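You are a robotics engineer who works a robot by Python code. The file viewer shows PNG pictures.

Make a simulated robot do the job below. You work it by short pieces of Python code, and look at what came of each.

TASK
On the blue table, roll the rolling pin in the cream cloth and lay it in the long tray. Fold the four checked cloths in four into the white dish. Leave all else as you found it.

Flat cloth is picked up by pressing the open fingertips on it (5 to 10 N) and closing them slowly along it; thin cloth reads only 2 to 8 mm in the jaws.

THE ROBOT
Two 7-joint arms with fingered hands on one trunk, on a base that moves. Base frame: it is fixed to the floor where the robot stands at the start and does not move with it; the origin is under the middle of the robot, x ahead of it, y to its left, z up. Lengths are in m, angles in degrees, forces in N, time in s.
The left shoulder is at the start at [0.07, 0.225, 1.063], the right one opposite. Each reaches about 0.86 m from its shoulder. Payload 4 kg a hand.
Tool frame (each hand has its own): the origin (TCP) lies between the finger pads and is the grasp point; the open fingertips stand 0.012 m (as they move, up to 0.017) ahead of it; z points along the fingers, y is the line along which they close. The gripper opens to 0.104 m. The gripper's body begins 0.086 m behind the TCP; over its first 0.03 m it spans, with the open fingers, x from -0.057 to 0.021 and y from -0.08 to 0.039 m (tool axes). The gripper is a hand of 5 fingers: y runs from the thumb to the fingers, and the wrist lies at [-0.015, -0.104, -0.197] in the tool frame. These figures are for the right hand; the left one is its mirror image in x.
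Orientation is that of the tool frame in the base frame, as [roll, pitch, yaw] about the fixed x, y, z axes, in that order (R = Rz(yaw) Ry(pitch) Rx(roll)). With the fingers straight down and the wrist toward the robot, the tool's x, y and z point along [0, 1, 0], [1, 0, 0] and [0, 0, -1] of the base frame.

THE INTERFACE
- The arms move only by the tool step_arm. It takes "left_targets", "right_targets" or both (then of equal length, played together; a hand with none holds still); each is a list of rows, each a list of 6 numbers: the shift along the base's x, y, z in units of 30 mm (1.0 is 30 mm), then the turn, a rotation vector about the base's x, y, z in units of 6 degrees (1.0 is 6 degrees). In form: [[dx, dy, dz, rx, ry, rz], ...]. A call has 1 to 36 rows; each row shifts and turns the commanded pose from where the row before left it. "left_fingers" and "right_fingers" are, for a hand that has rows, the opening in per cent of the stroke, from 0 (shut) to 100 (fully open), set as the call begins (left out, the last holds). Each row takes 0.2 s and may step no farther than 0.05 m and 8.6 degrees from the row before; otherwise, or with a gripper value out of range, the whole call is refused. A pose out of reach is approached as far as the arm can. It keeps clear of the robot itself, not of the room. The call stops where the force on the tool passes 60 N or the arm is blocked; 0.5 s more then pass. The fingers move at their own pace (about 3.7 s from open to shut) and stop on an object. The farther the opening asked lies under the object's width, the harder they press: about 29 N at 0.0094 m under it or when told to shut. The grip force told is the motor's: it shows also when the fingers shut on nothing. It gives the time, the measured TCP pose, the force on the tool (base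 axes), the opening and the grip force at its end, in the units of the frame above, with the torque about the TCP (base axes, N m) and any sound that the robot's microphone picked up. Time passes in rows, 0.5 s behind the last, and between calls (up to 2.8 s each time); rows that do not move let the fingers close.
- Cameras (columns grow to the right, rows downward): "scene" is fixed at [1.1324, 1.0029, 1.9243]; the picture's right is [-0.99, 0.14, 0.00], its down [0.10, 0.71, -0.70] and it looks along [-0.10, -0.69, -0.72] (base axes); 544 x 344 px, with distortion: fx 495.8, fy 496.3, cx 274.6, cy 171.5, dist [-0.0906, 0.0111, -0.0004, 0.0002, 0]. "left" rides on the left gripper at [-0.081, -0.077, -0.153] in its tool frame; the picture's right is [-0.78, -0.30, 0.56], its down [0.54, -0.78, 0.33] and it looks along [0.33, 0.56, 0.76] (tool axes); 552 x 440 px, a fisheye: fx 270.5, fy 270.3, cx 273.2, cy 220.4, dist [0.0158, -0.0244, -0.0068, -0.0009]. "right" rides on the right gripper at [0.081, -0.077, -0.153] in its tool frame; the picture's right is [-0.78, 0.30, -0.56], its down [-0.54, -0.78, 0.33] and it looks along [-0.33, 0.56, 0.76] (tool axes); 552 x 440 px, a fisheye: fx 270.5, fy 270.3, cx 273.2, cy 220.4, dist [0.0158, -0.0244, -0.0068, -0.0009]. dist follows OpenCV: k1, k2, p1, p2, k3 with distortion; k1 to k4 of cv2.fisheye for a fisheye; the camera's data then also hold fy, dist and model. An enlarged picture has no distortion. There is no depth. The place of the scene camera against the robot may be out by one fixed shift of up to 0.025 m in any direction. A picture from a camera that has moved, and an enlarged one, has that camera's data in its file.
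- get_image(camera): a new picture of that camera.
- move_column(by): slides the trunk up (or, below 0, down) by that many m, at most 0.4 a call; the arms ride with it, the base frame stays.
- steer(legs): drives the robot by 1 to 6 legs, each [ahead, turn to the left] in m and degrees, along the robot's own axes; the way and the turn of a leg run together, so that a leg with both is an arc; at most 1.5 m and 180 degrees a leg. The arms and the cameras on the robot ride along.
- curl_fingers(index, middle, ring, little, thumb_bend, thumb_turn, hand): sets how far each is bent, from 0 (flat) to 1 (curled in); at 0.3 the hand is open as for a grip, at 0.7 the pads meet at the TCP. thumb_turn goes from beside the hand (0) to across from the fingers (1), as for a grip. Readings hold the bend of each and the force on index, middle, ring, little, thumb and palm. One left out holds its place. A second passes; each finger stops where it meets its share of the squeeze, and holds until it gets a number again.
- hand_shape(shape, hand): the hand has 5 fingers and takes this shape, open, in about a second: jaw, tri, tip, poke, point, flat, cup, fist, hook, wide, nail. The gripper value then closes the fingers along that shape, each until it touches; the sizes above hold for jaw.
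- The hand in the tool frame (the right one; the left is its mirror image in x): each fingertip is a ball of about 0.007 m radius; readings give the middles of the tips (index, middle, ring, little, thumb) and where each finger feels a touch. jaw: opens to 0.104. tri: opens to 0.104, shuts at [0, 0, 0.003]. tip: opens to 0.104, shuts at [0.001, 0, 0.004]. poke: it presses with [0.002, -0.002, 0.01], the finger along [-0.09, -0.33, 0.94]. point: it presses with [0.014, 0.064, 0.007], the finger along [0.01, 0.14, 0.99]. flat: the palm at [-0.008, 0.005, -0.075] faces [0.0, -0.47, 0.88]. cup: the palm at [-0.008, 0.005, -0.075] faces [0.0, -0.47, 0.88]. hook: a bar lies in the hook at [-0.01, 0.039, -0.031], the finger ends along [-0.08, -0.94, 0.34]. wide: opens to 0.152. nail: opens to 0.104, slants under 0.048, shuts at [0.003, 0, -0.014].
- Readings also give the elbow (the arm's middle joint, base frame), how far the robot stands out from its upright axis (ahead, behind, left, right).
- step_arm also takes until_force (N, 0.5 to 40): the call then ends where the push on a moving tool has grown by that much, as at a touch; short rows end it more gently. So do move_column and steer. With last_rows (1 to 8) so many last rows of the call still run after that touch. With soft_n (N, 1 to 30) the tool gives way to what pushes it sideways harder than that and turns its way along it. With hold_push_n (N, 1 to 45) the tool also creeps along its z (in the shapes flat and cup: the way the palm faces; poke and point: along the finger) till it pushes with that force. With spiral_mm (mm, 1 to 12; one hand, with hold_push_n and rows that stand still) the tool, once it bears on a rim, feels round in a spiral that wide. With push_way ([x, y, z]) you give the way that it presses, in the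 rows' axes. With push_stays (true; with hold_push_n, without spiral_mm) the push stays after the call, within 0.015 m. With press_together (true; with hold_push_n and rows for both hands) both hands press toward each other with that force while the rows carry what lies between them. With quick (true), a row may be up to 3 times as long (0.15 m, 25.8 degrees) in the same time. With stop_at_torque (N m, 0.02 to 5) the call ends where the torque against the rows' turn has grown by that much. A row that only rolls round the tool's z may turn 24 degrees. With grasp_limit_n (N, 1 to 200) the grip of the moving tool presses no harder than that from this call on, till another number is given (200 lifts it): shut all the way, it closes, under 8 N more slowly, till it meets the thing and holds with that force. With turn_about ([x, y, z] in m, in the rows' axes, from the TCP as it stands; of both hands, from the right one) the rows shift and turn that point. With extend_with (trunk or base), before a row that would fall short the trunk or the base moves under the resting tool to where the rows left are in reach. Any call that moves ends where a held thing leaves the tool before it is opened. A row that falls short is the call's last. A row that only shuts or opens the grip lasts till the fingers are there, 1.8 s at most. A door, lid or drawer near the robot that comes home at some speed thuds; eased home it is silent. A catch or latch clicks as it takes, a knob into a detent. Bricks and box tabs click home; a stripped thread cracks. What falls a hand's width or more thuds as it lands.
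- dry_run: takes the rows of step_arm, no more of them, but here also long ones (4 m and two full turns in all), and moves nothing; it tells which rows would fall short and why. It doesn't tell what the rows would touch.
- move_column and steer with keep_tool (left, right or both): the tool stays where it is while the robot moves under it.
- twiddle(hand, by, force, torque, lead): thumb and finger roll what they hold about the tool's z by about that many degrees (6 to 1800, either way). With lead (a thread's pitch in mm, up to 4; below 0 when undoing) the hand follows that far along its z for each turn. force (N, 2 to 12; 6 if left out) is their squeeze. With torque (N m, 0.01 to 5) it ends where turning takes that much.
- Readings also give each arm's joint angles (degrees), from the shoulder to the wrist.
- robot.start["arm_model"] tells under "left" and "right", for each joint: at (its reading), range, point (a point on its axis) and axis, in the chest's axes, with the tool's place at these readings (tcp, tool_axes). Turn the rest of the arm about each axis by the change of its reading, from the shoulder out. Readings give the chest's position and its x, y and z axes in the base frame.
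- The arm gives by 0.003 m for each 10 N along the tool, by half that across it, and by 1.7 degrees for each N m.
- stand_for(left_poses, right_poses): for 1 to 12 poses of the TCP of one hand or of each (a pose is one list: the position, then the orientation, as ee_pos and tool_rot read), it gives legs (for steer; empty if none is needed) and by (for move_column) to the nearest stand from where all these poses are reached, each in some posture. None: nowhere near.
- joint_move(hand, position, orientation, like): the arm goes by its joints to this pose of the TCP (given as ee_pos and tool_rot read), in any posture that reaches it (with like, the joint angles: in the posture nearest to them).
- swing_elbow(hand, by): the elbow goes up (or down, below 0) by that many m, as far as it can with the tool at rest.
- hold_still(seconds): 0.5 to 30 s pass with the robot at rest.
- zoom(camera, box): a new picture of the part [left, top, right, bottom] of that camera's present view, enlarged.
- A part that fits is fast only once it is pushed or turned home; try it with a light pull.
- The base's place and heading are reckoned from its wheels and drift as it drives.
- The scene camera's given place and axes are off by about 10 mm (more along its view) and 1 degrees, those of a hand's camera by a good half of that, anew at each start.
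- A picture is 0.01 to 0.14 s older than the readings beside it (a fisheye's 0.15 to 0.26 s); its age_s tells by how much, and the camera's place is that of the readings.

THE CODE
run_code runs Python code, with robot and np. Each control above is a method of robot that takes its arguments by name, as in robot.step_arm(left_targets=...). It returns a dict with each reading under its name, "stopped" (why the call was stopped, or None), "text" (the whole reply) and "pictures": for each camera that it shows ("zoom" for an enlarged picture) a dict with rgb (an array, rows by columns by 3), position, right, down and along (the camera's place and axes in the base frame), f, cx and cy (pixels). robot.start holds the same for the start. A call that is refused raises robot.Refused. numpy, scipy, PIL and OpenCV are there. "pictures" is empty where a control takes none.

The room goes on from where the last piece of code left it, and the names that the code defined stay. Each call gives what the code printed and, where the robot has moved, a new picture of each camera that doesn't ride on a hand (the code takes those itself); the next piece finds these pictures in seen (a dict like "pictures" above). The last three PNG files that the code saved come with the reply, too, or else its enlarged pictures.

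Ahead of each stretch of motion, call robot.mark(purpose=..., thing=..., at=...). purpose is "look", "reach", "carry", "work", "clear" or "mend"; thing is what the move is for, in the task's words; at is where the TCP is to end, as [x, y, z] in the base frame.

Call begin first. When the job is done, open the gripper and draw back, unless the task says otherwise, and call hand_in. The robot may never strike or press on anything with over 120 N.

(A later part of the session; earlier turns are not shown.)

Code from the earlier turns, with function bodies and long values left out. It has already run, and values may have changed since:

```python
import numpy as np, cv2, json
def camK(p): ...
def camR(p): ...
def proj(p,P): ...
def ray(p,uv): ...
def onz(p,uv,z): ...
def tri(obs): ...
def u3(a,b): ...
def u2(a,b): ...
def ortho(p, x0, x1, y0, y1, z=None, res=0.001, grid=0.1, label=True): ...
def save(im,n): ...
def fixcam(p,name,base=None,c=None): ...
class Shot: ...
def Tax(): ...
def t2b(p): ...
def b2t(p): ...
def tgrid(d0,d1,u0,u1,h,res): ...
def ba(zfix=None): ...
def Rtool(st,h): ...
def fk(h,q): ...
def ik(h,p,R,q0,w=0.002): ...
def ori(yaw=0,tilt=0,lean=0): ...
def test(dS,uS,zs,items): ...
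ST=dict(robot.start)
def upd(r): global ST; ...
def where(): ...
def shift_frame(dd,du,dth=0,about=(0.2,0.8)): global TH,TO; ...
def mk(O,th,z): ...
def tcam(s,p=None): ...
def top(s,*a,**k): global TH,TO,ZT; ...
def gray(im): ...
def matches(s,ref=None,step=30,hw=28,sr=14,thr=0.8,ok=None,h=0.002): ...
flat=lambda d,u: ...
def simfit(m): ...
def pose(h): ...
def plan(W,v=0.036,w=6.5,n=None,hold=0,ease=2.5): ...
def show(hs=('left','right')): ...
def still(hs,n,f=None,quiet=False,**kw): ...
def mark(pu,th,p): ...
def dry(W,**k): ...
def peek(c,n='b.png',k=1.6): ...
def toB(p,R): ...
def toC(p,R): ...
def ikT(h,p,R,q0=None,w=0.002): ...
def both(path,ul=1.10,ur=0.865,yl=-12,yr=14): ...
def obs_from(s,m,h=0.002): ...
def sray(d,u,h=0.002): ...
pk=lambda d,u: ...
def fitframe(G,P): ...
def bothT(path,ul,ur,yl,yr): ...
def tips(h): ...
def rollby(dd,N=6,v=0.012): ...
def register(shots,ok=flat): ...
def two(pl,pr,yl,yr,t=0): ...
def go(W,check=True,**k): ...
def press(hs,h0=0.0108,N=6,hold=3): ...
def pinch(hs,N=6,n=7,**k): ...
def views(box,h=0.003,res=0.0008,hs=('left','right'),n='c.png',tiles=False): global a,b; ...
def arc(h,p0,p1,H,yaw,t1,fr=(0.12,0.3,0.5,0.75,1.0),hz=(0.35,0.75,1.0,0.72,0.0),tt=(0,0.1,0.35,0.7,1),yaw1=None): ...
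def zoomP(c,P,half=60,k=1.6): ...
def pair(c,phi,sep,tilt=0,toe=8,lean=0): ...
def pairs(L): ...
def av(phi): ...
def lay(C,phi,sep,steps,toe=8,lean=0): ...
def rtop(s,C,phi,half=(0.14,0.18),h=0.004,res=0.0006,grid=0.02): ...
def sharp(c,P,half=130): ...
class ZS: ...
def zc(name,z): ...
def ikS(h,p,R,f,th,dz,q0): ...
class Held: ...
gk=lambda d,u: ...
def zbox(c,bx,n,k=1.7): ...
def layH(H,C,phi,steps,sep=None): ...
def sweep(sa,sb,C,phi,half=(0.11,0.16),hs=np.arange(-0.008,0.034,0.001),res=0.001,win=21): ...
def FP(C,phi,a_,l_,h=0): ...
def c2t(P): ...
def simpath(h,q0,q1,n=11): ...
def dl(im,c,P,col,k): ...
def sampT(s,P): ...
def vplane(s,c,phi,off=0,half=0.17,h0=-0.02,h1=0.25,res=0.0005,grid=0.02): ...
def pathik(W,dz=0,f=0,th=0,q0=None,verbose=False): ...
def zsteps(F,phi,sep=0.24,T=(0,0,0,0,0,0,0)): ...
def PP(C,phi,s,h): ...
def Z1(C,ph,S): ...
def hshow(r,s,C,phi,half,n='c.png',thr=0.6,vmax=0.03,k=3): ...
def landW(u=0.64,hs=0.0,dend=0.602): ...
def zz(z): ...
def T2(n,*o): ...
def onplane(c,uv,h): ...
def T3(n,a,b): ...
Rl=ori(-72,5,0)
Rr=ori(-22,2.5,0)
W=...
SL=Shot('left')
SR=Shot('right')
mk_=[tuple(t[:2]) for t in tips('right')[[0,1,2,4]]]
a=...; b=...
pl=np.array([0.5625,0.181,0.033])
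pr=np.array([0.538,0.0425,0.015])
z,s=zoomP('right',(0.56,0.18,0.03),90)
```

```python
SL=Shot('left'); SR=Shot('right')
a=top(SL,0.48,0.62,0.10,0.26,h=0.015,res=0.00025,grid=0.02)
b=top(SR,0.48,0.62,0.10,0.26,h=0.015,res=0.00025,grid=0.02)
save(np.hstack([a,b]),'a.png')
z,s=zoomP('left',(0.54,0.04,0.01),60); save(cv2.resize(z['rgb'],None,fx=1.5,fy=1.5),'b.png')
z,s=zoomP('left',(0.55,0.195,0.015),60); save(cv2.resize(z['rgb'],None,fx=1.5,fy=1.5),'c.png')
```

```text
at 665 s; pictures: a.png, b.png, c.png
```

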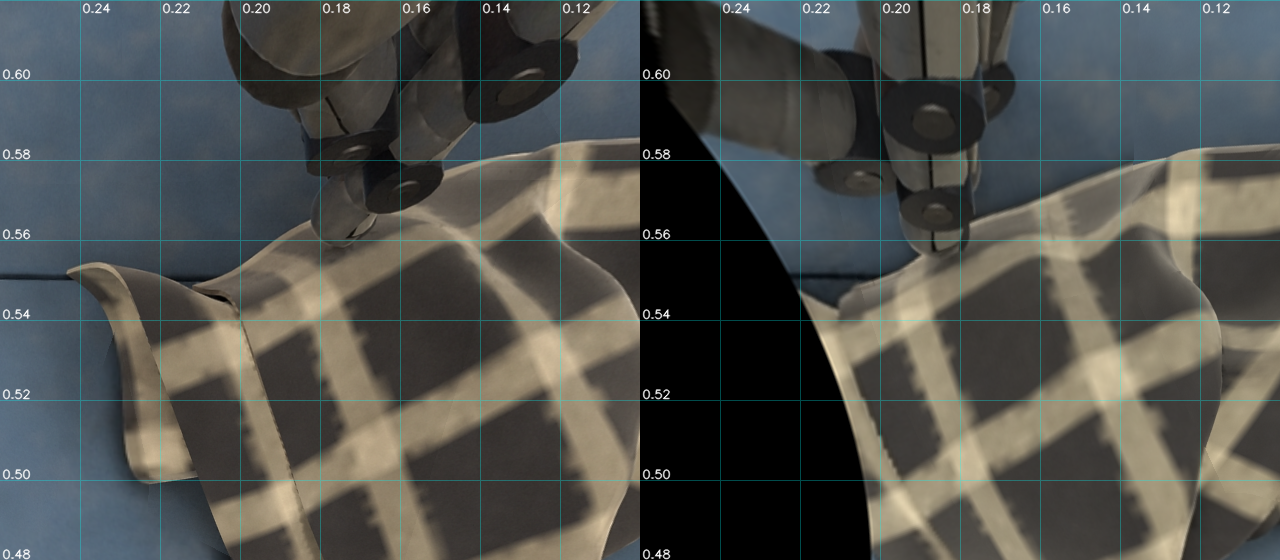

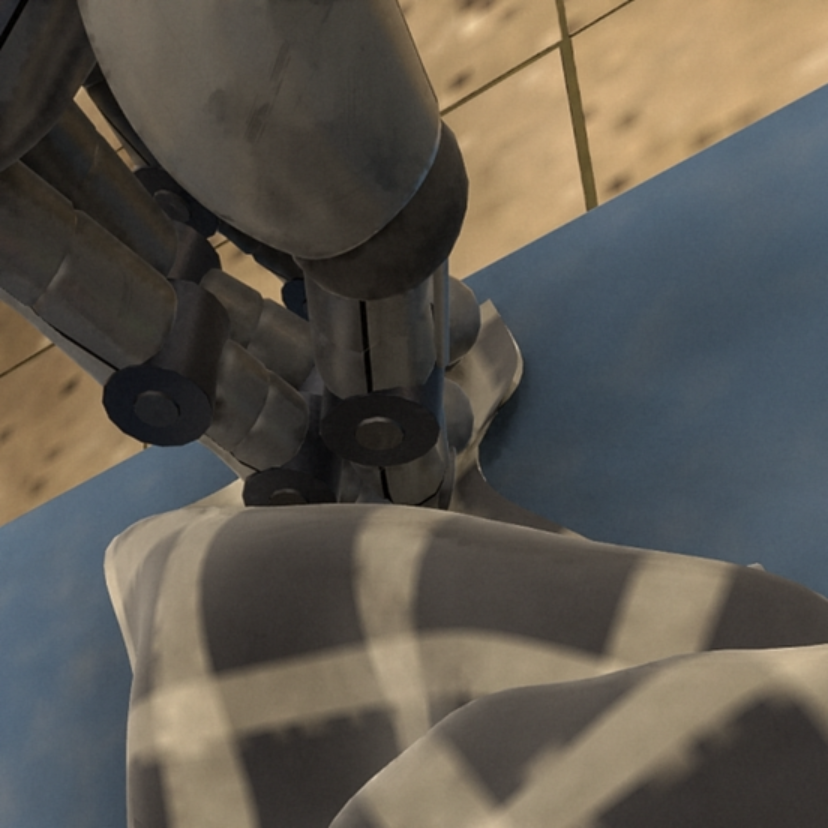

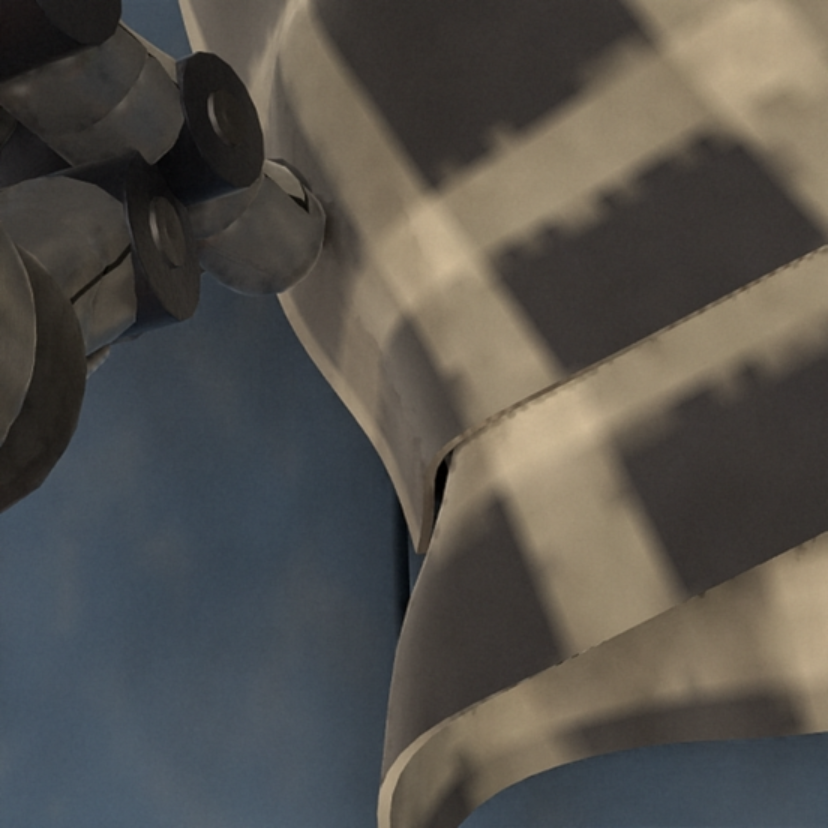

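```python
mark('mend','black checked cloth',(0.56,0.175,0.055))
go({'left':[((0.562,0.178,0.056),Rl)]},f={'left':32},n=5,hold=2)
SL=Shot('left'); SR=Shot('right')
C=(0.54,0.17); half=(0.07,0.09)
r=sweep(SL,SR,C,0,half=half,hs=np.arange(-0.004,0.056,0.001),res=0.0005,win=25)
hshow(r,SL,C,0,half,'c.png',vmax=0.05)
a=top(SL,0.48,0.62,0.10,0.26,h=0.025,res=0.00025,grid=0.02)
b=top(SR,0.48,0.62,0.10,0.26,h=0.025,res=0.00025,grid=0.02)
save(np.hstack([a,b]),'a.png')
z,s=zoomP('left',(0.555,0.18,0.02),80); save(cv2.resize(z['rgb'],None,fx=1.5,fy=1.5),'b.png')
```

```text
["left joints allow a turn about the tool's z of: [0.0, 0.0]"]
left p [0.5619 0.1767 0.0562] yaw/tilt/lean [-72.2   5.4   0.1] w 0.0314 gf 0.1 F [ 0.3  0.8 -0.6] ff [0.1, 0.1, 0.0, 0.1, 0.0, 0.1] q [ 78  -5 -67  21  88 -51 -37]
t 667.0 chest z 1.1228
at 667 s; pictures: scene, c.png, a.png, b.png
```

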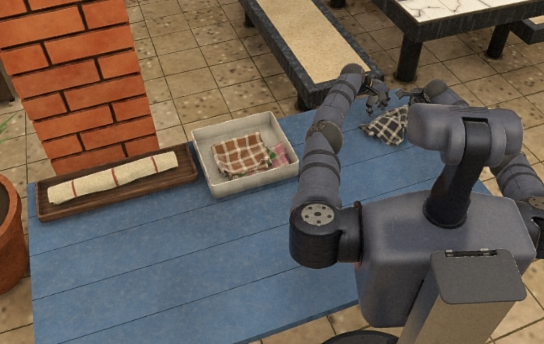

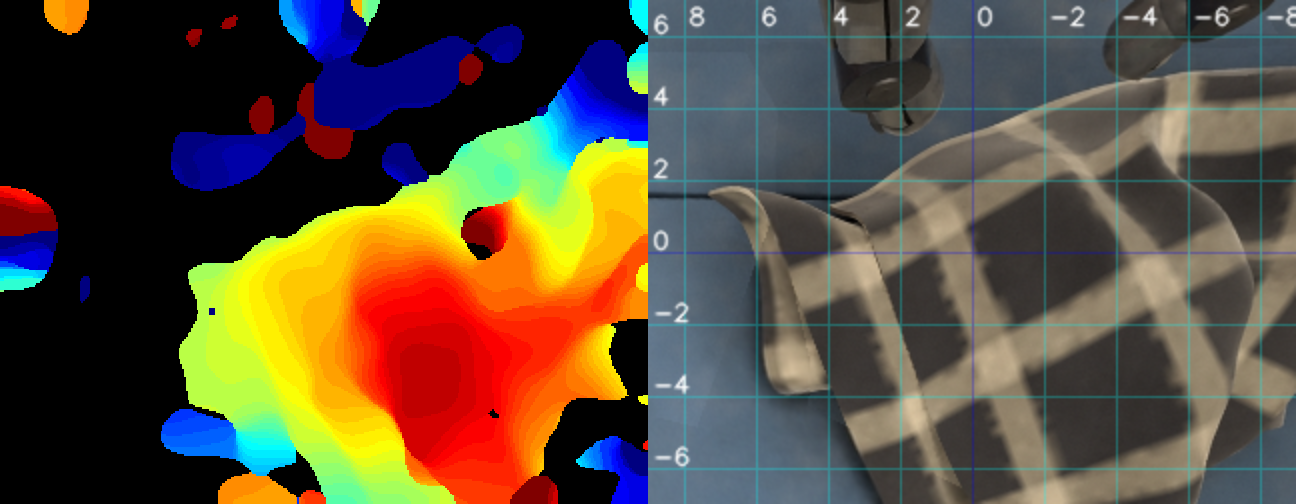

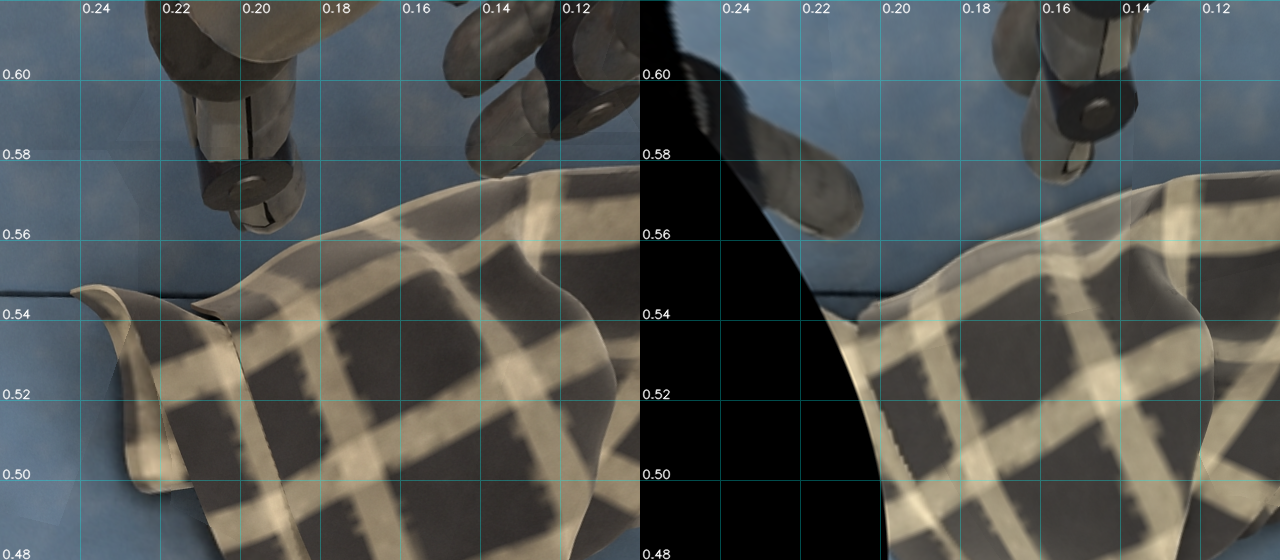

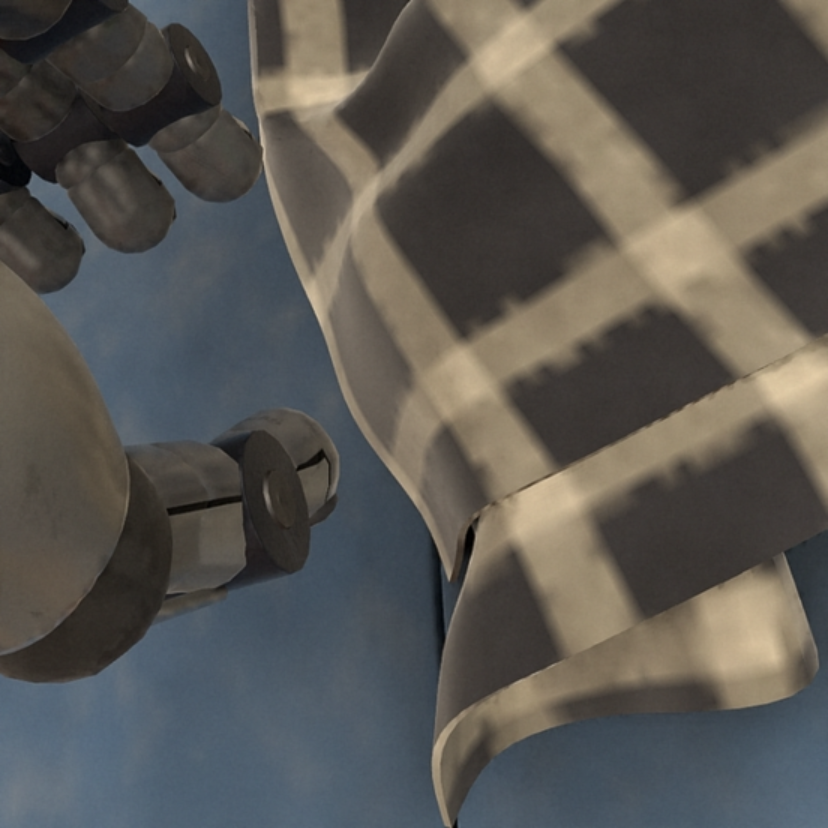

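```python
for yaw,tilt in [(-72,2.5),(-68,2.5),(-66,3),(-64,2.5),(-60,2.5),(-68,4)]:
    for dz in (0,-0.05,-0.09):
        Wt={'left':[((0.559,0.167,0.045),ori(yaw,tilt,0)),((0.560,0.167,0.0105),ori(yaw,tilt,0))]}
        print(yaw,tilt,dz,pathik(Wt,dz=dz))
for yaw,tilt in [(-68,3),(-64,3)]:
    dry({'left':[((0.559,0.167,0.045),ori(yaw,tilt,0)),((0.560,0.167,0.0105),ori(yaw,tilt,0))]})
```

```text
-72 2.5 0 {'left': (np.float64(5.0), 0.0104)}
-72 2.5 -0.05 {'left': (np.float64(5.0), 0.0045)}
-72 2.5 -0.09 {'left': (np.float64(6.0), 0.0021)}
-68 2.5 0 {'left': (np.float64(5.0), 0.0063)}
-68 2.5 -0.05 {'left': (np.float64(8.0), 0.0005)}
-68 2.5 -0.09 {'left': (np.float64(14.0), 0.0)}
-66 3 0 {'left': (np.float64(6.0), 0.0034)}
-66 3 -0.05 {'left': (np.float64(15.0), 0.0)}
-66 3 -0.09 {'left': (np.float64(17.0), 0.0)}
-64 2.5 0 {'left': (np.float64(6.0), 0.0024)}
-64 2.5 -0.05 {'left': (np.float64(15.0), 0.0)}
-64 2.5 -0.09 {'left': (np.float64(17.0), 0.0)}
-60 2.5 0 {'left': (np.float64(12.0), 0.0001)}
-60 2.5 -0.05 {'left': (np.float64(17.0), 0.0)}
-60 2.5 -0.09 {'left': (np.float64(19.0), 0.0)}
-68 4 0 {'left': (np.float64(5.0), 0.0034)}
-68 4 -0.05 {'left': (np.float64(15.0), 0.0)}
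-68 4 -0.09 {'left': (np.float64(17.0), 0.0)}
left hand would fall short: row 2 (row 2: the arm is stretched; short by 0.03 m and 0.0 degrees; the last pose is in reach with the trunk moved by -0.05 m; with extend_with the robot looks for a place from which the rows are in reach)
every row is in reach
at 667 s; pictures: scene
```

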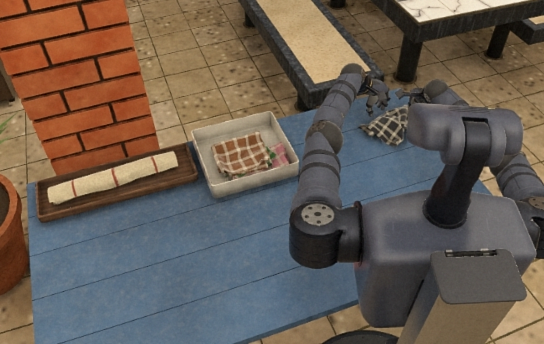

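```python
Rl=ori(-63,2.5,0)
mark('reach','black checked cloth',(0.563,0.167,0.015))
go({'left':[((0.557,0.168,0.044),ori(-65,3,0)),((0.559,0.167,0.03),Rl),((0.562,0.167,0.017),Rl)]},v=0.012)
print(tips('left'))
z,s=zoomP('left',(0.555,0.17,0.015),80); save(cv2.resize(z['rgb'],None,fx=1.6,fy=1.6),'b.png')
SL=Shot('left')
save(top(SL,0.48,0.62,0.10,0.26,h=0.008,res=0.00025,grid=0.02),'a.png')
```

```text
["left joints allow a turn about the tool's z of: [0.0, 0.0]"]
left p [0.5611 0.1688 0.0172] yaw/tilt/lean [-62.9   2.4   0.1] w 0.0314 gf 0.1 F [ 0.6 -0.8  1.2] ff [0.1, 0.0, 0.0, 0.0, 0.0, 0.0] q [  81  -14 -124    6  142  -44  -35]
t 670.8 chest z 1.1214
[[0.5657 0.1445 0.0141]
 [0.5825 0.1526 0.0146]
 [0.5961 0.1602 0.0175]
 [0.6112 0.165  0.0306]
 [0.5504 0.1896 0.0135]]
at 671 s; pictures: scene, b.png, a.png
```

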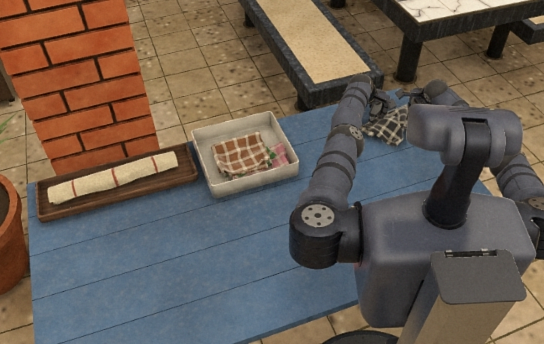

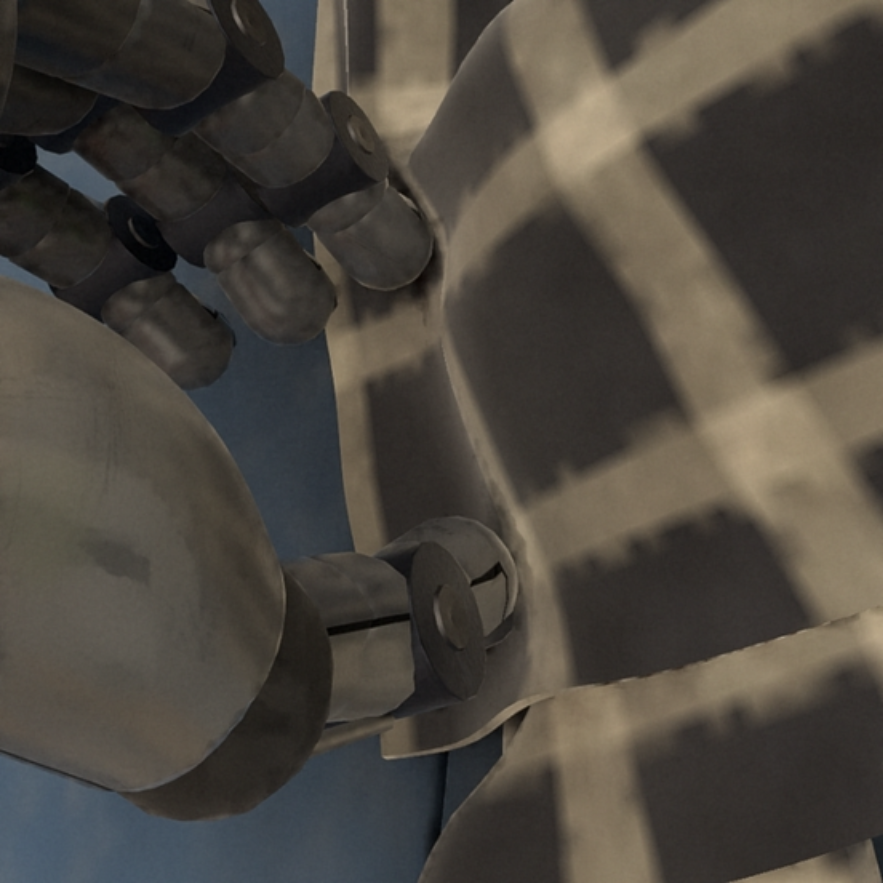

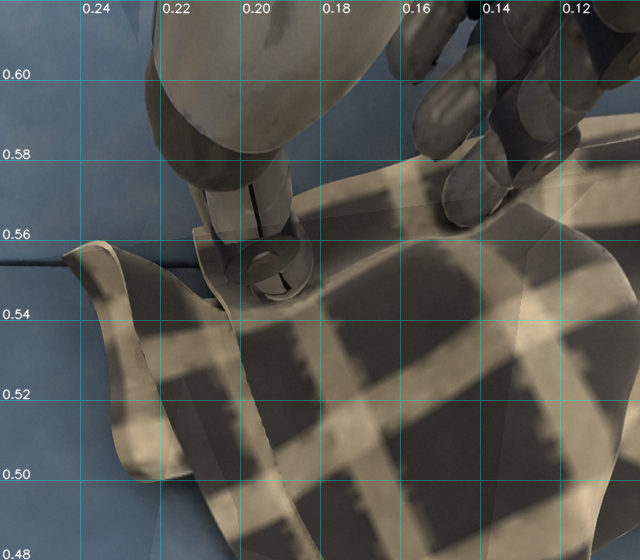

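```python
mark('work','black checked cloth',(0.561,0.168,0.0105))
press(['left'],0.0105,7)
z,s=zoomP('left',(0.555,0.17,0.012),80); save(cv2.resize(z['rgb'],None,fx=1.4,fy=1.4),'a.png')
```

```text
['left hand out of reach, approached as far as the arm can: row 1 (row 1: the arm is stretched; short by 0.001 m and 0.0 degrees)', "left joints allow a turn about the tool's z of: [0.0, 0.0]"]
left p [0.5606 0.1694 0.0147] yaw/tilt/lean [-62.9   2.4  -0. ] w 0.0315 gf 0.0 F [ 0.5 -1.   3.5] ff [0.0, 0.1, 0.0, 0.0, 0.0, 0.1] q [  81  -14 -124    6  142  -43  -35]
t 671.3 chest z 1.1215
at 671 s; pictures: scene, a.png
```

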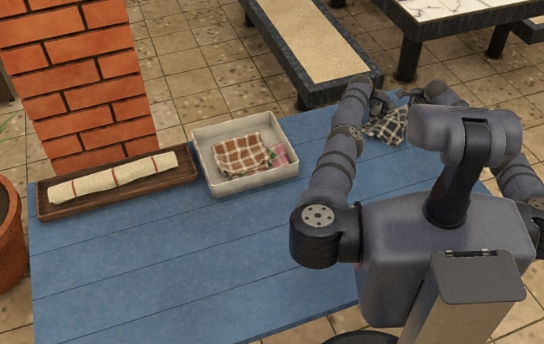

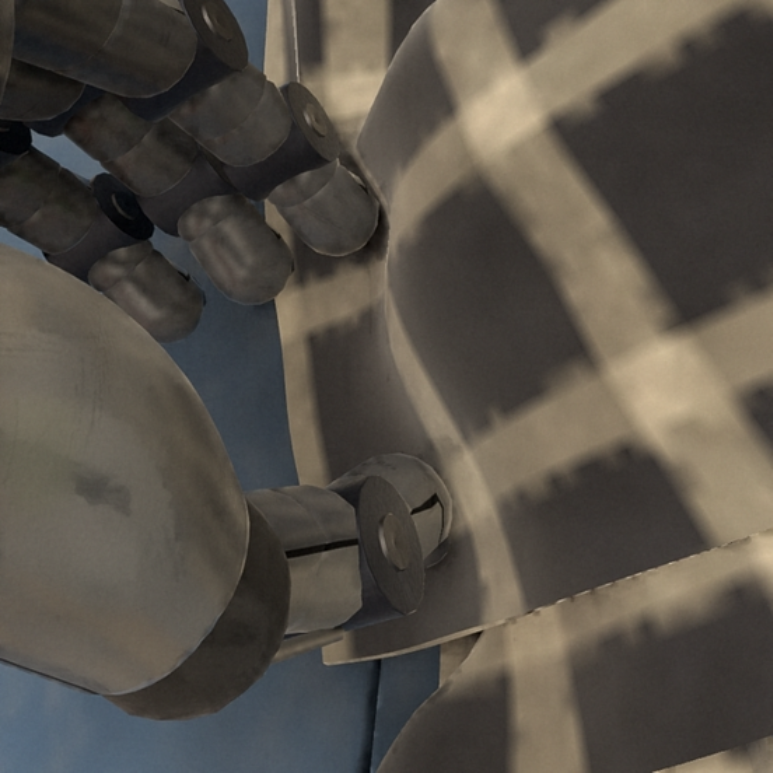

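```python
mark('reach','black checked cloth',(0.561,0.169,0.0145))
r=upd(robot.move_column(by=-0.05,keep_tool='both')); print(r['stopped']); show()
print(np.array(ST['right_fingertips'])[[0,1,2,4]].round(4).tolist(), ST['left_elbow'] if 'left_elbow' in ST else [k for k in ST])
z,s=zoomP('left',(0.555,0.17,0.012),80); save(cv2.resize(z['rgb'],None,fx=1.4,fy=1.4),'a.png')
```

```text
None
left p [0.5603 0.1694 0.0145] yaw/tilt/lean [-63.    2.3   0. ] w 0.0329 gf 0.1 F [ 0.8 -0.9  3.6] ff [0.0, 0.0, 0.0, 0.0, 0.1, 0.0] q [  81  -14 -124    6  142  -43  -35]
right p [0.5387 0.0424 0.0101] yaw/tilt/lean [-21.7   3.1  -0.1] w 0.0 gf 28.6 F [ 1.2 -1.6  7.5] ff [0.1, 0.0, 0.0, 0.1, 0.0, 0.1] q [ 65  17 -55  51  34 -58  33]
t 671.8 chest z 1.1214
[[0.0072, 0.0032, 0.0037], [-0.0099, -0.0018, 0.0036], [-0.0273, 0.0002, -0.0008], [-0.0012, -0.0016, 0.0024]] [0.772, 0.198, 1.061]
at 672 s; pictures: scene, a.png
```

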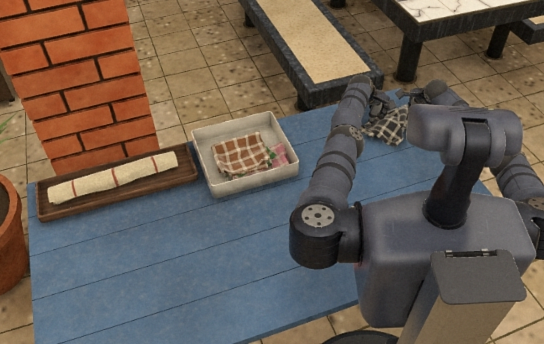

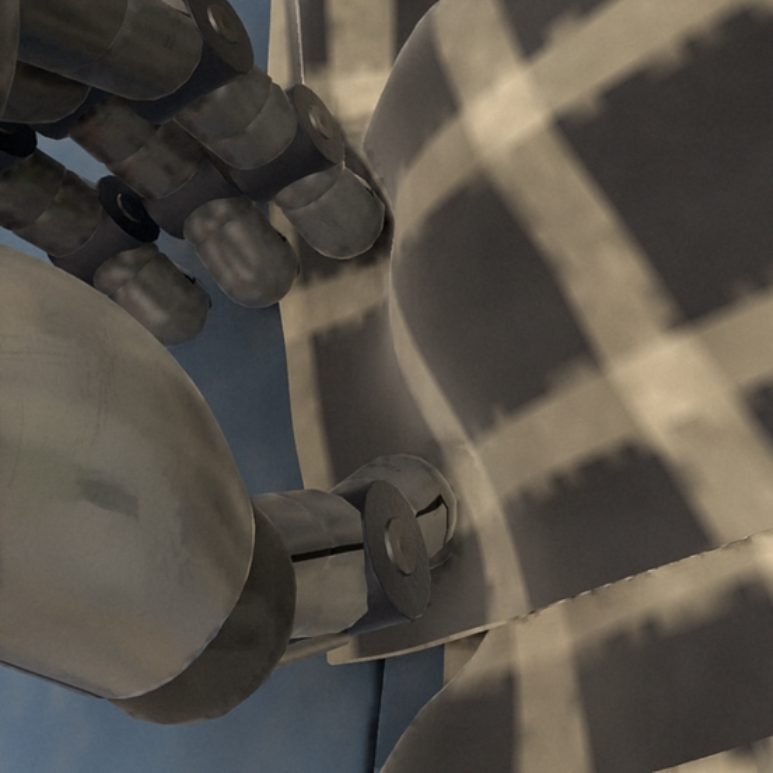

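```python
print(r['text'])
```

```text
time: 671.8
left_ee_pos: [0.5412, -0.1337, 0.8155]
left_tool_rot: [177.7, 0.0, -52.5]
left_contact_force: [-0.7, -0.9, 3.6]
left_moment: [0.12, -0.17, -0.02]
left_gripper_width: 0.0329
left_grip_force: 0.1
left_shape: jaw
left_bend: [0.57, 0.57, 0.57, 0.57, 0.57, 1.0]
left_finger forces: [0.0, 0.0, 0.0, 0.0, 0.1, 0.0]
left_fingertips: [[-0.007, 0.0236, 0.0041], [0.0116, 0.024, 0.0036], [0.0272, 0.0236, 0.0007], [0.0429, 0.0267, -0.0122], [-0.0001, -0.0236, 0.0027]]
left_joint angles: [81.0, -14.4, -124.0, 6.1, 142.3, -43.3, -34.6]
left_elbow: [0.772, 0.198, 1.061]
left hand out of reach, approached as far as the arm can: row 1
right_ee_pos: [0.4123, -0.1356, 0.8111]
right_tool_rot: [176.9, 0.1, -11.2]
right_contact_force: [-1.4, -1.5, 7.5]
right_moment: [-0.03, -0.23, 0.05]
right_gripper_width: 0.0
right_grip_force: 28.6
right_shape: jaw
right_bend: [0.69, 0.72, 0.72, 0.72, 0.7, 1.0]
right_finger forces: [0.1, 0.0, 0.0, 0.1, 0.0, 0.1]
right_fingertips: [[0.0072, 0.0032, 0.0037], [-0.0099, -0.0018, 0.0036], [-0.0273, 0.0002, -0.0008], [-0.0435, 0.0018, -0.0113], [-0.0012, -0.0016, 0.0024]]
right_joint angles: [64.7, 16.8, -55.4, 50.9, 34.2, -58.5, 32.7]
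right_elbow: [0.348, 0.281, 0.995]
trunk travel left (down, up): [-0.618, 0.322]
robot x, y, heading: [0.7081, 0.5892, -99.0]
stands out: [0.81, 0.27, 0.31, 0.38]
chest position: [0.7077, 0.5938, 1.1214]
chest axes: [[-0.1589, -0.9873, 0.001], [0.9873, -0.1589, -0.0003], [0.0004, 0.001, 1.0]]
at 672 s; pictures: none, as the robot has not moved
```

```python
Rl=ori(-58.5,3.0,0)
print(pathik({'left':[((0.5615,0.170,0.008),Rl)]}))
mark('work','black checked cloth',(0.5615,0.170,0.0105))
go({'left':[((0.5615,0.170,0.0105),Rl)]},n=3,hold=3,hold_push_n=7,check=False)
z,s=zoomP('left',(0.555,0.17,0.012),80); save(cv2.resize(z['rgb'],None,fx=1.4,fy=1.4),'a.png')
```

```text
{'left': (np.float64(0.0), 0.003)}
['left hand out of reach, approached as far as the arm can: row 2 (row 2: joint 4 at its end (1 is at the shoulder); short by 0.001 m and 1.0 degrees)', "left joints allow a turn about the tool's z of: [0.0, 0.0]"]
left p [0.5614 0.1688 0.0145] yaw/tilt/lean [-60.6   2.5  -0.3] w 0.0325 gf 0.0 F [0.1 0.2 8.1] ff [0.0, 0.1, 0.0, 0.0, 0.0, 0.1] q [  80  -16 -124    4  142  -43  -33]
t 672.9 chest z 1.1215
at 673 s; pictures: scene, a.png
```

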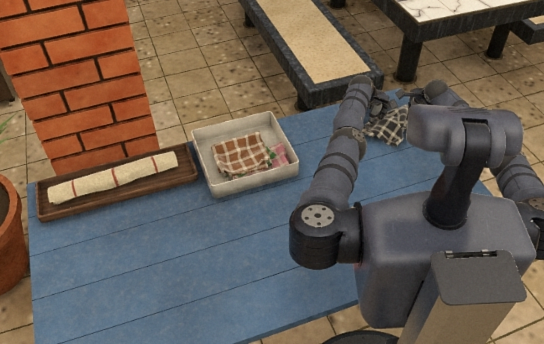

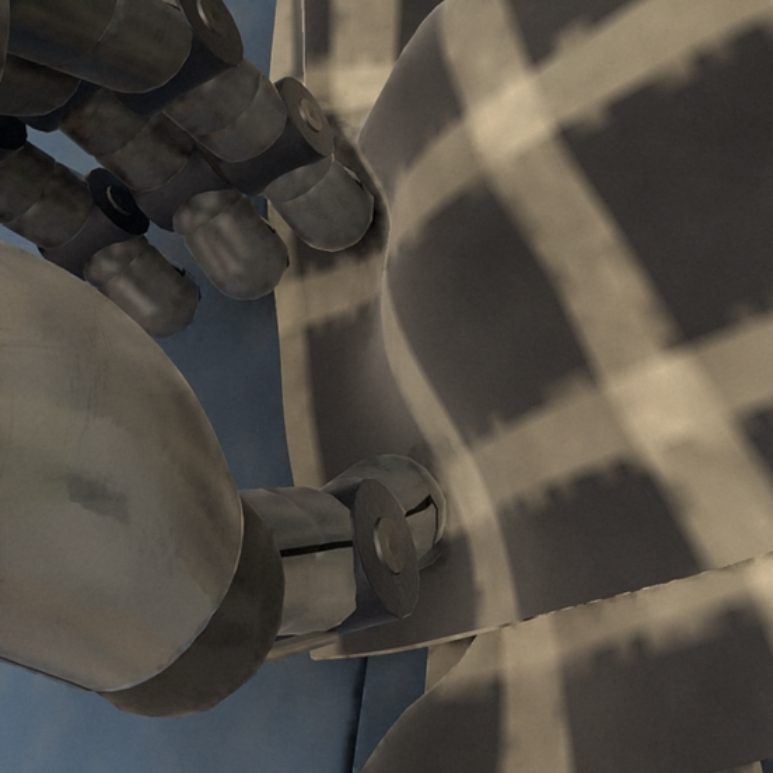

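```python
prr,Rrr=pose('right')
Rl=ori(-63,2.5,0)
Wd={'left':[((0.572,0.172,0.0155),Rl)],'right':[(prr,Rrr)]}
a=plan(Wd,0.004,6.5,4,0,2.5)
a['right_targets']=[[0]*6]*len(a['left_targets'])
print(np.round(a['left_targets'],2))
r=robot.dry_run(**a); print('\n'.join(l for l in r['text'].split('\n') if 'fingertips at' not in l))
```

```text
[[ 0.02 -0.04  0.   -0.   -0.   -0.05]
 [ 0.06 -0.12  0.01 -0.01 -0.01 -0.15]
 [ 0.06 -0.12  0.01 -0.01 -0.01 -0.15]
 [ 0.02 -0.04  0.   -0.   -0.   -0.05]]
left hand would fall short: row 3 (row 3: the arm is stretched; short by 0.006 m and 1.0 degrees; the last pose is in reach with the trunk moved by -0.05 m; with extend_with the robot looks for a place from which the rows are in reach)
at 673 s; pictures: scene
```

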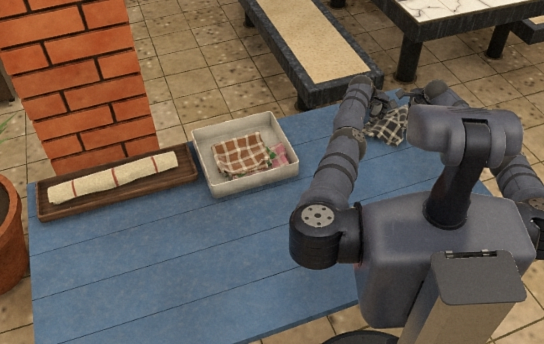

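```python
mark('work','black checked cloth',(0.572,0.172,0.0155))
r=upd(robot.step_arm(**a,extend_with='trunk'))
print([l for l in r['text'].split('\n') if not l.startswith(('left_','right_','time','trunk travel','robot x','stands','chest'))]); show()
z,s=zoomP('left',(0.56,0.17,0.012),80); save(cv2.resize(z['rgb'],None,fx=1.4,fy=1.4),'a.png')
```

```text
['left hand out of reach, approached as far as the arm can: row 3 (row 3: the arm is stretched; short by 0.006 m and 1.0 degrees)', "left joints allow a turn about the tool's z of: [0.0, 0.0]", "right joints allow a turn about the tool's z of: [50.0, -40.0]", 'moved under the tool (ahead, left, up): [0.0, 0.0, 0.0]']
left p [0.563  0.1714 0.0143] yaw/tilt/lean [-61.8   3.   -0.4] w 0.0333 gf 0.0 F [-0.4 -1.8  6.5] ff [0.1, 0.0, 0.0, 0.1, 0.0, 0.1] q [  82  -12 -121   11  138  -41  -31]
right p [0.5381 0.0424 0.0101] yaw/tilt/lean [-21.7   3.   -0.1] w 0.0 gf 28.9 F [ 0.2 -1.7  6.7] ff [0.0, 0.0, 0.0, 0.0, 0.0, 0.1] q [ 65  17 -55  51  34 -58  33]
t 674.6 chest z 1.1227
at 675 s; pictures: scene, a.png
```

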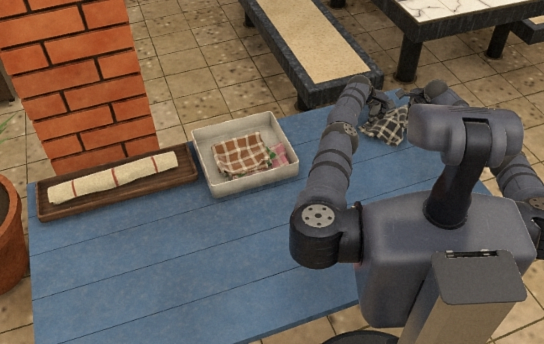

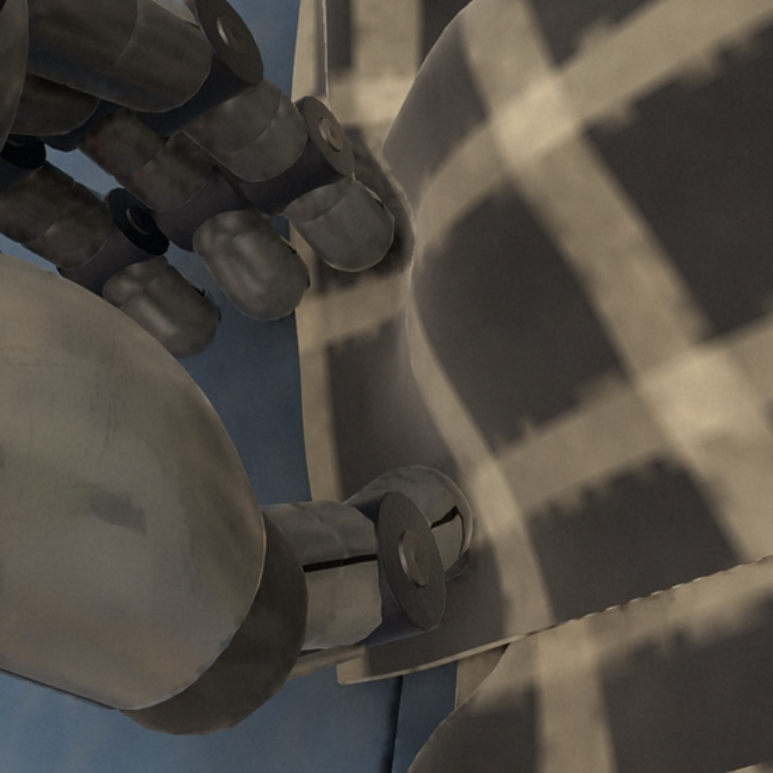

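```python
mark('reach','black checked cloth',pose('left')[0])
r=upd(robot.move_column(by=-0.05,keep_tool='both'))
print([l for l in r['text'].split('\n') if not l.startswith(('left_','right_','time','trunk travel','robot x','stands','chest'))]); show()
print(ST['left_elbow'], b2t(ST['left_elbow']))
z,s=zoomP('left',(0.56,0.17,0.012),80); save(cv2.resize(z['rgb'],None,fx=1.4,fy=1.4),'a.png')
```

```text
[]
left p [0.563  0.172  0.0146] yaw/tilt/lean [-61.8   2.9  -0.3] w 0.0317 gf 0.0 F [ 1.  -2.   5.7] ff [0.0, 0.0, 0.0, 0.0, 0.0, 0.0] q [  91   -7 -126   25  139  -38  -23]
right p [0.538  0.0425 0.0101] yaw/tilt/lean [-21.7   3.1  -0.1] w 0.0 gf 29.0 F [ 0.3 -1.2  6.3] ff [0.1, 0.1, 0.0, 0.0, 0.0, 0.0] q [ 68  18 -54  54  36 -64  32]
t 676.0 chest z 1.0748
[0.8121, 0.175, 1.068] [0.3062 0.4921 0.267 ]
at 676 s; pictures: scene, a.png
```

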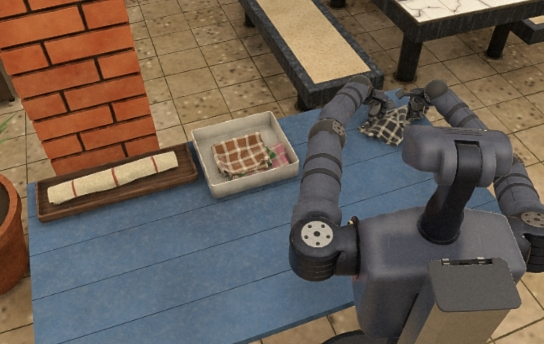

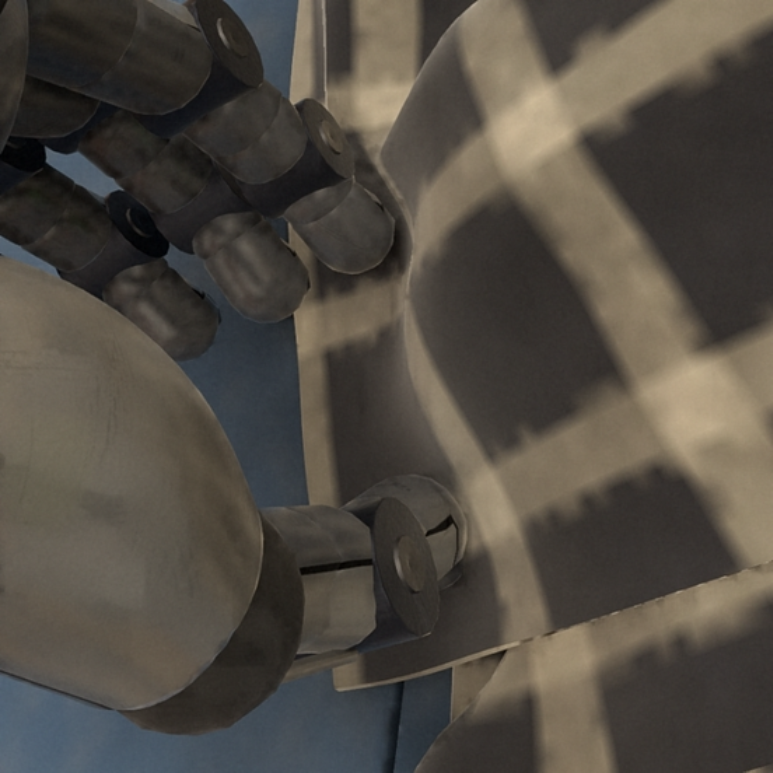

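```python
Rl=ori(-63,2.5,0)
mark('work','black checked cloth',(0.574,0.175,0.012))
go({'left':[((0.565,0.1725,0.0168),Rl),((0.574,0.175,0.0165),Rl)]},n=5)
z,s=zoomP('left',(0.56,0.17,0.012),80); save(cv2.resize(z['rgb'],None,fx=1.4,fy=1.4),'a.png')
SL=Shot('left')
save(top(SL,0.48,0.62,0.10,0.26,h=0.004,res=0.00025,grid=0.02,marks=[tuple(t[:2]) for t in tips('left')[[0,1,2,4]]]),'b.png')
```

```text
["left joints allow a turn about the tool's z of: [0.0, 0.0]"]
left p [0.5738 0.1761 0.0128] yaw/tilt/lean [-62.9   2.5   0. ] w 0.0333 gf 0.0 F [-0.  -1.3  2. ] ff [0.1, 0.1, 0.0, 0.0, 0.1, 0.0] q [  85  -12 -105    9  123  -47  -32]
t 677.5 chest z 1.0741
at 677 s; pictures: scene, a.png, b.png
```

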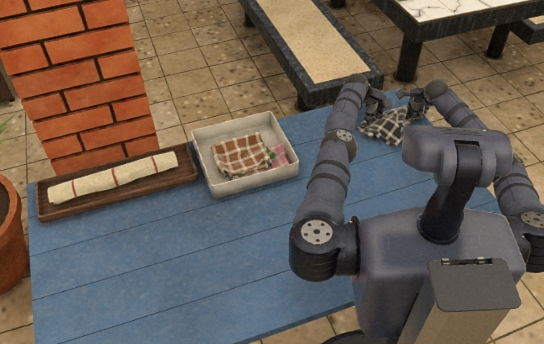

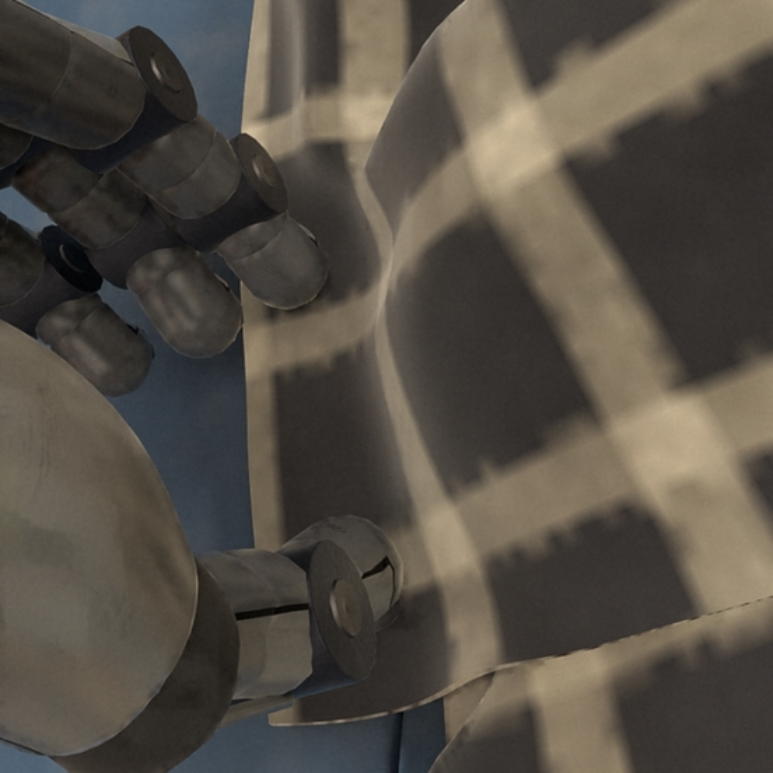

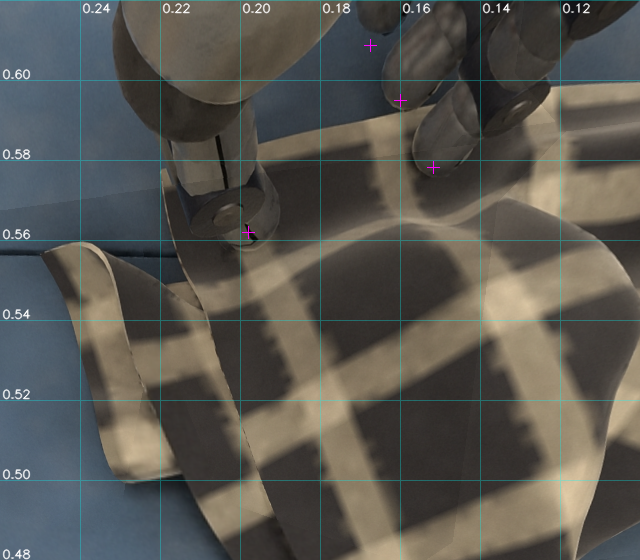

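```python
Rl=ori(-61,2.8,0)
tgt=np.array([0.573,0.1785,0.0105])
dry({'left':[(tgt,Rl),(tgt-[0,0,0.005],Rl)]})
mark('work','black checked cloth',tgt)
go({'left':[(tgt,Rl)]},n=2,hold=3,hold_push_n=7,check=False)
pinch(['left'],7,8)
z,s=zoomP('left',(0.57,0.175,0.012),80); save(cv2.resize(z['rgb'],None,fx=1.4,fy=1.4),'a.png')
z,s=zoomP('right',(0.57,0.175,0.012),80); save(cv2.resize(z['rgb'],None,fx=1.4,fy=1.4),'b.png')
```

```text
every row is in reach
["left joints allow a turn about the tool's z of: [0.0, 0.0]"]
left p [0.5733 0.1782 0.0122] yaw/tilt/lean [-61.1   2.7  -0.1] w 0.0334 gf 0.0 F [ 1.1 -3.3  6.4] ff [0.0, 0.0, 0.0, 0.1, 0.2, 0.1] q [  86   -7 -108   20  120  -43  -23]
t 679.0 chest z 1.074
["left joints allow a turn about the tool's z of: [0.0, -60.0]"]
left p [0.5733 0.179  0.0116] yaw/tilt/lean [-61.1   3.    0. ] w 0.0 gf 29.4 F [ 1.1 -1.1  6.7] ff [0.1, 0.0, 0.1, 0.0, 0.0, 0.1] q [  87   -6 -108   21  120  -42  -22]
t 682.3 chest z 1.074
left [[-0.006, 0.0009, 0.004], [0.0124, -0.0001, 0.0035], [0.0271, -0.0007, -0.0002], [0.0023, -0.0059, 0.0025]]
at 682 s; pictures: scene, a.png, b.png
```

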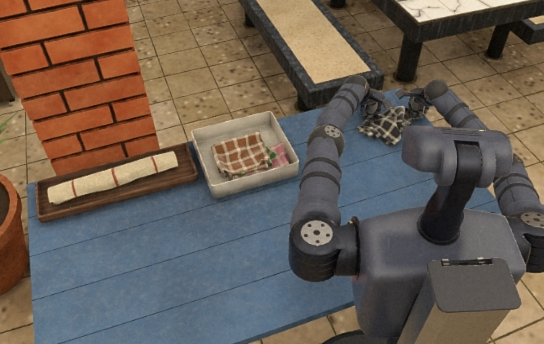

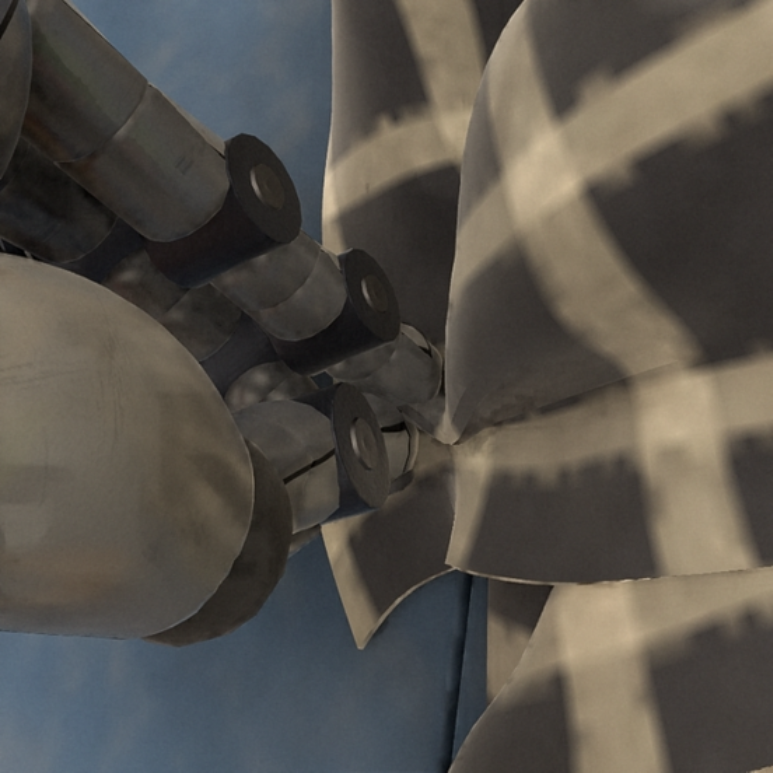

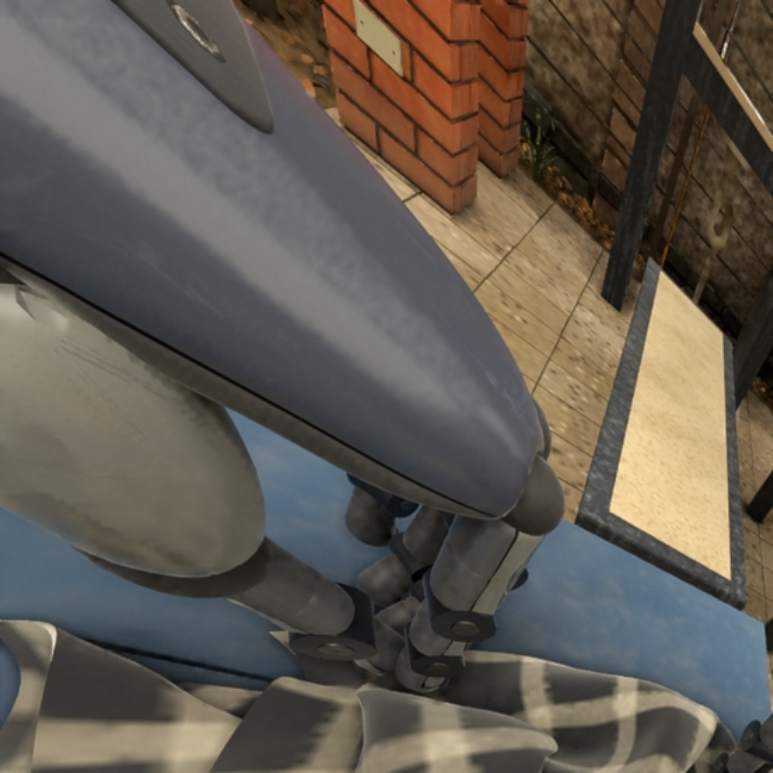

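```python
mark('carry','black checked cloth',(0.555,0.19,0.06))
W={'left':[((0.570,0.181,0.03),ori(-59,3,0)),((0.560,0.187,0.06),ori(-52,4,0))],
   'right':[((0.536,0.041,0.028),ori(-20,3,0)),((0.528,0.036,0.06),ori(-14,4,0))]}
go(W,v=0.02)
for h in ('left','right'): print(np.array(ST[h+'_fingertips'])[[0,1,2,4]].round(4).tolist())
peek('left','a.png'); peek('right','b.png')
```

```text
["left joints allow a turn about the tool's z of: [20.0, -60.0]", "right joints allow a turn about the tool's z of: [70.0, -50.0]"]
left p [0.5604 0.1864 0.0549] yaw/tilt/lean [-52.2   3.6   0.1] w 0.0 gf 29.2 F [ 0.9  0.  -1.1] ff [0.1, 0.1, 0.1, 0.0, 0.0, 0.0] q [  96    3 -112   45  102  -39   11]
right p [0.5282 0.0349 0.0544] yaw/tilt/lean [-14.5   3.3   0. ] w 0.0 gf 3.4 F [ 0.5 -0.6 -2.1] ff [0.0, 0.0, 0.0, 0.0, 0.0, 0.0] q [ 70  22 -52  60  43 -67  23]
t 684.2 chest z 1.0732
[[-0.006, 0.0009, 0.004], [0.0121, 0.0011, 0.0039], [0.0271, -0.0007, -0.0002], [0.0021, -0.0051, 0.0018]]
[[0.0073, 0.005, 0.004], [-0.011, 0.0026, 0.0039], [-0.0278, 0.004, 0.0004], [-0.0009, -0.0046, 0.0026]]
at 684 s; pictures: scene, a.png, b.png
```

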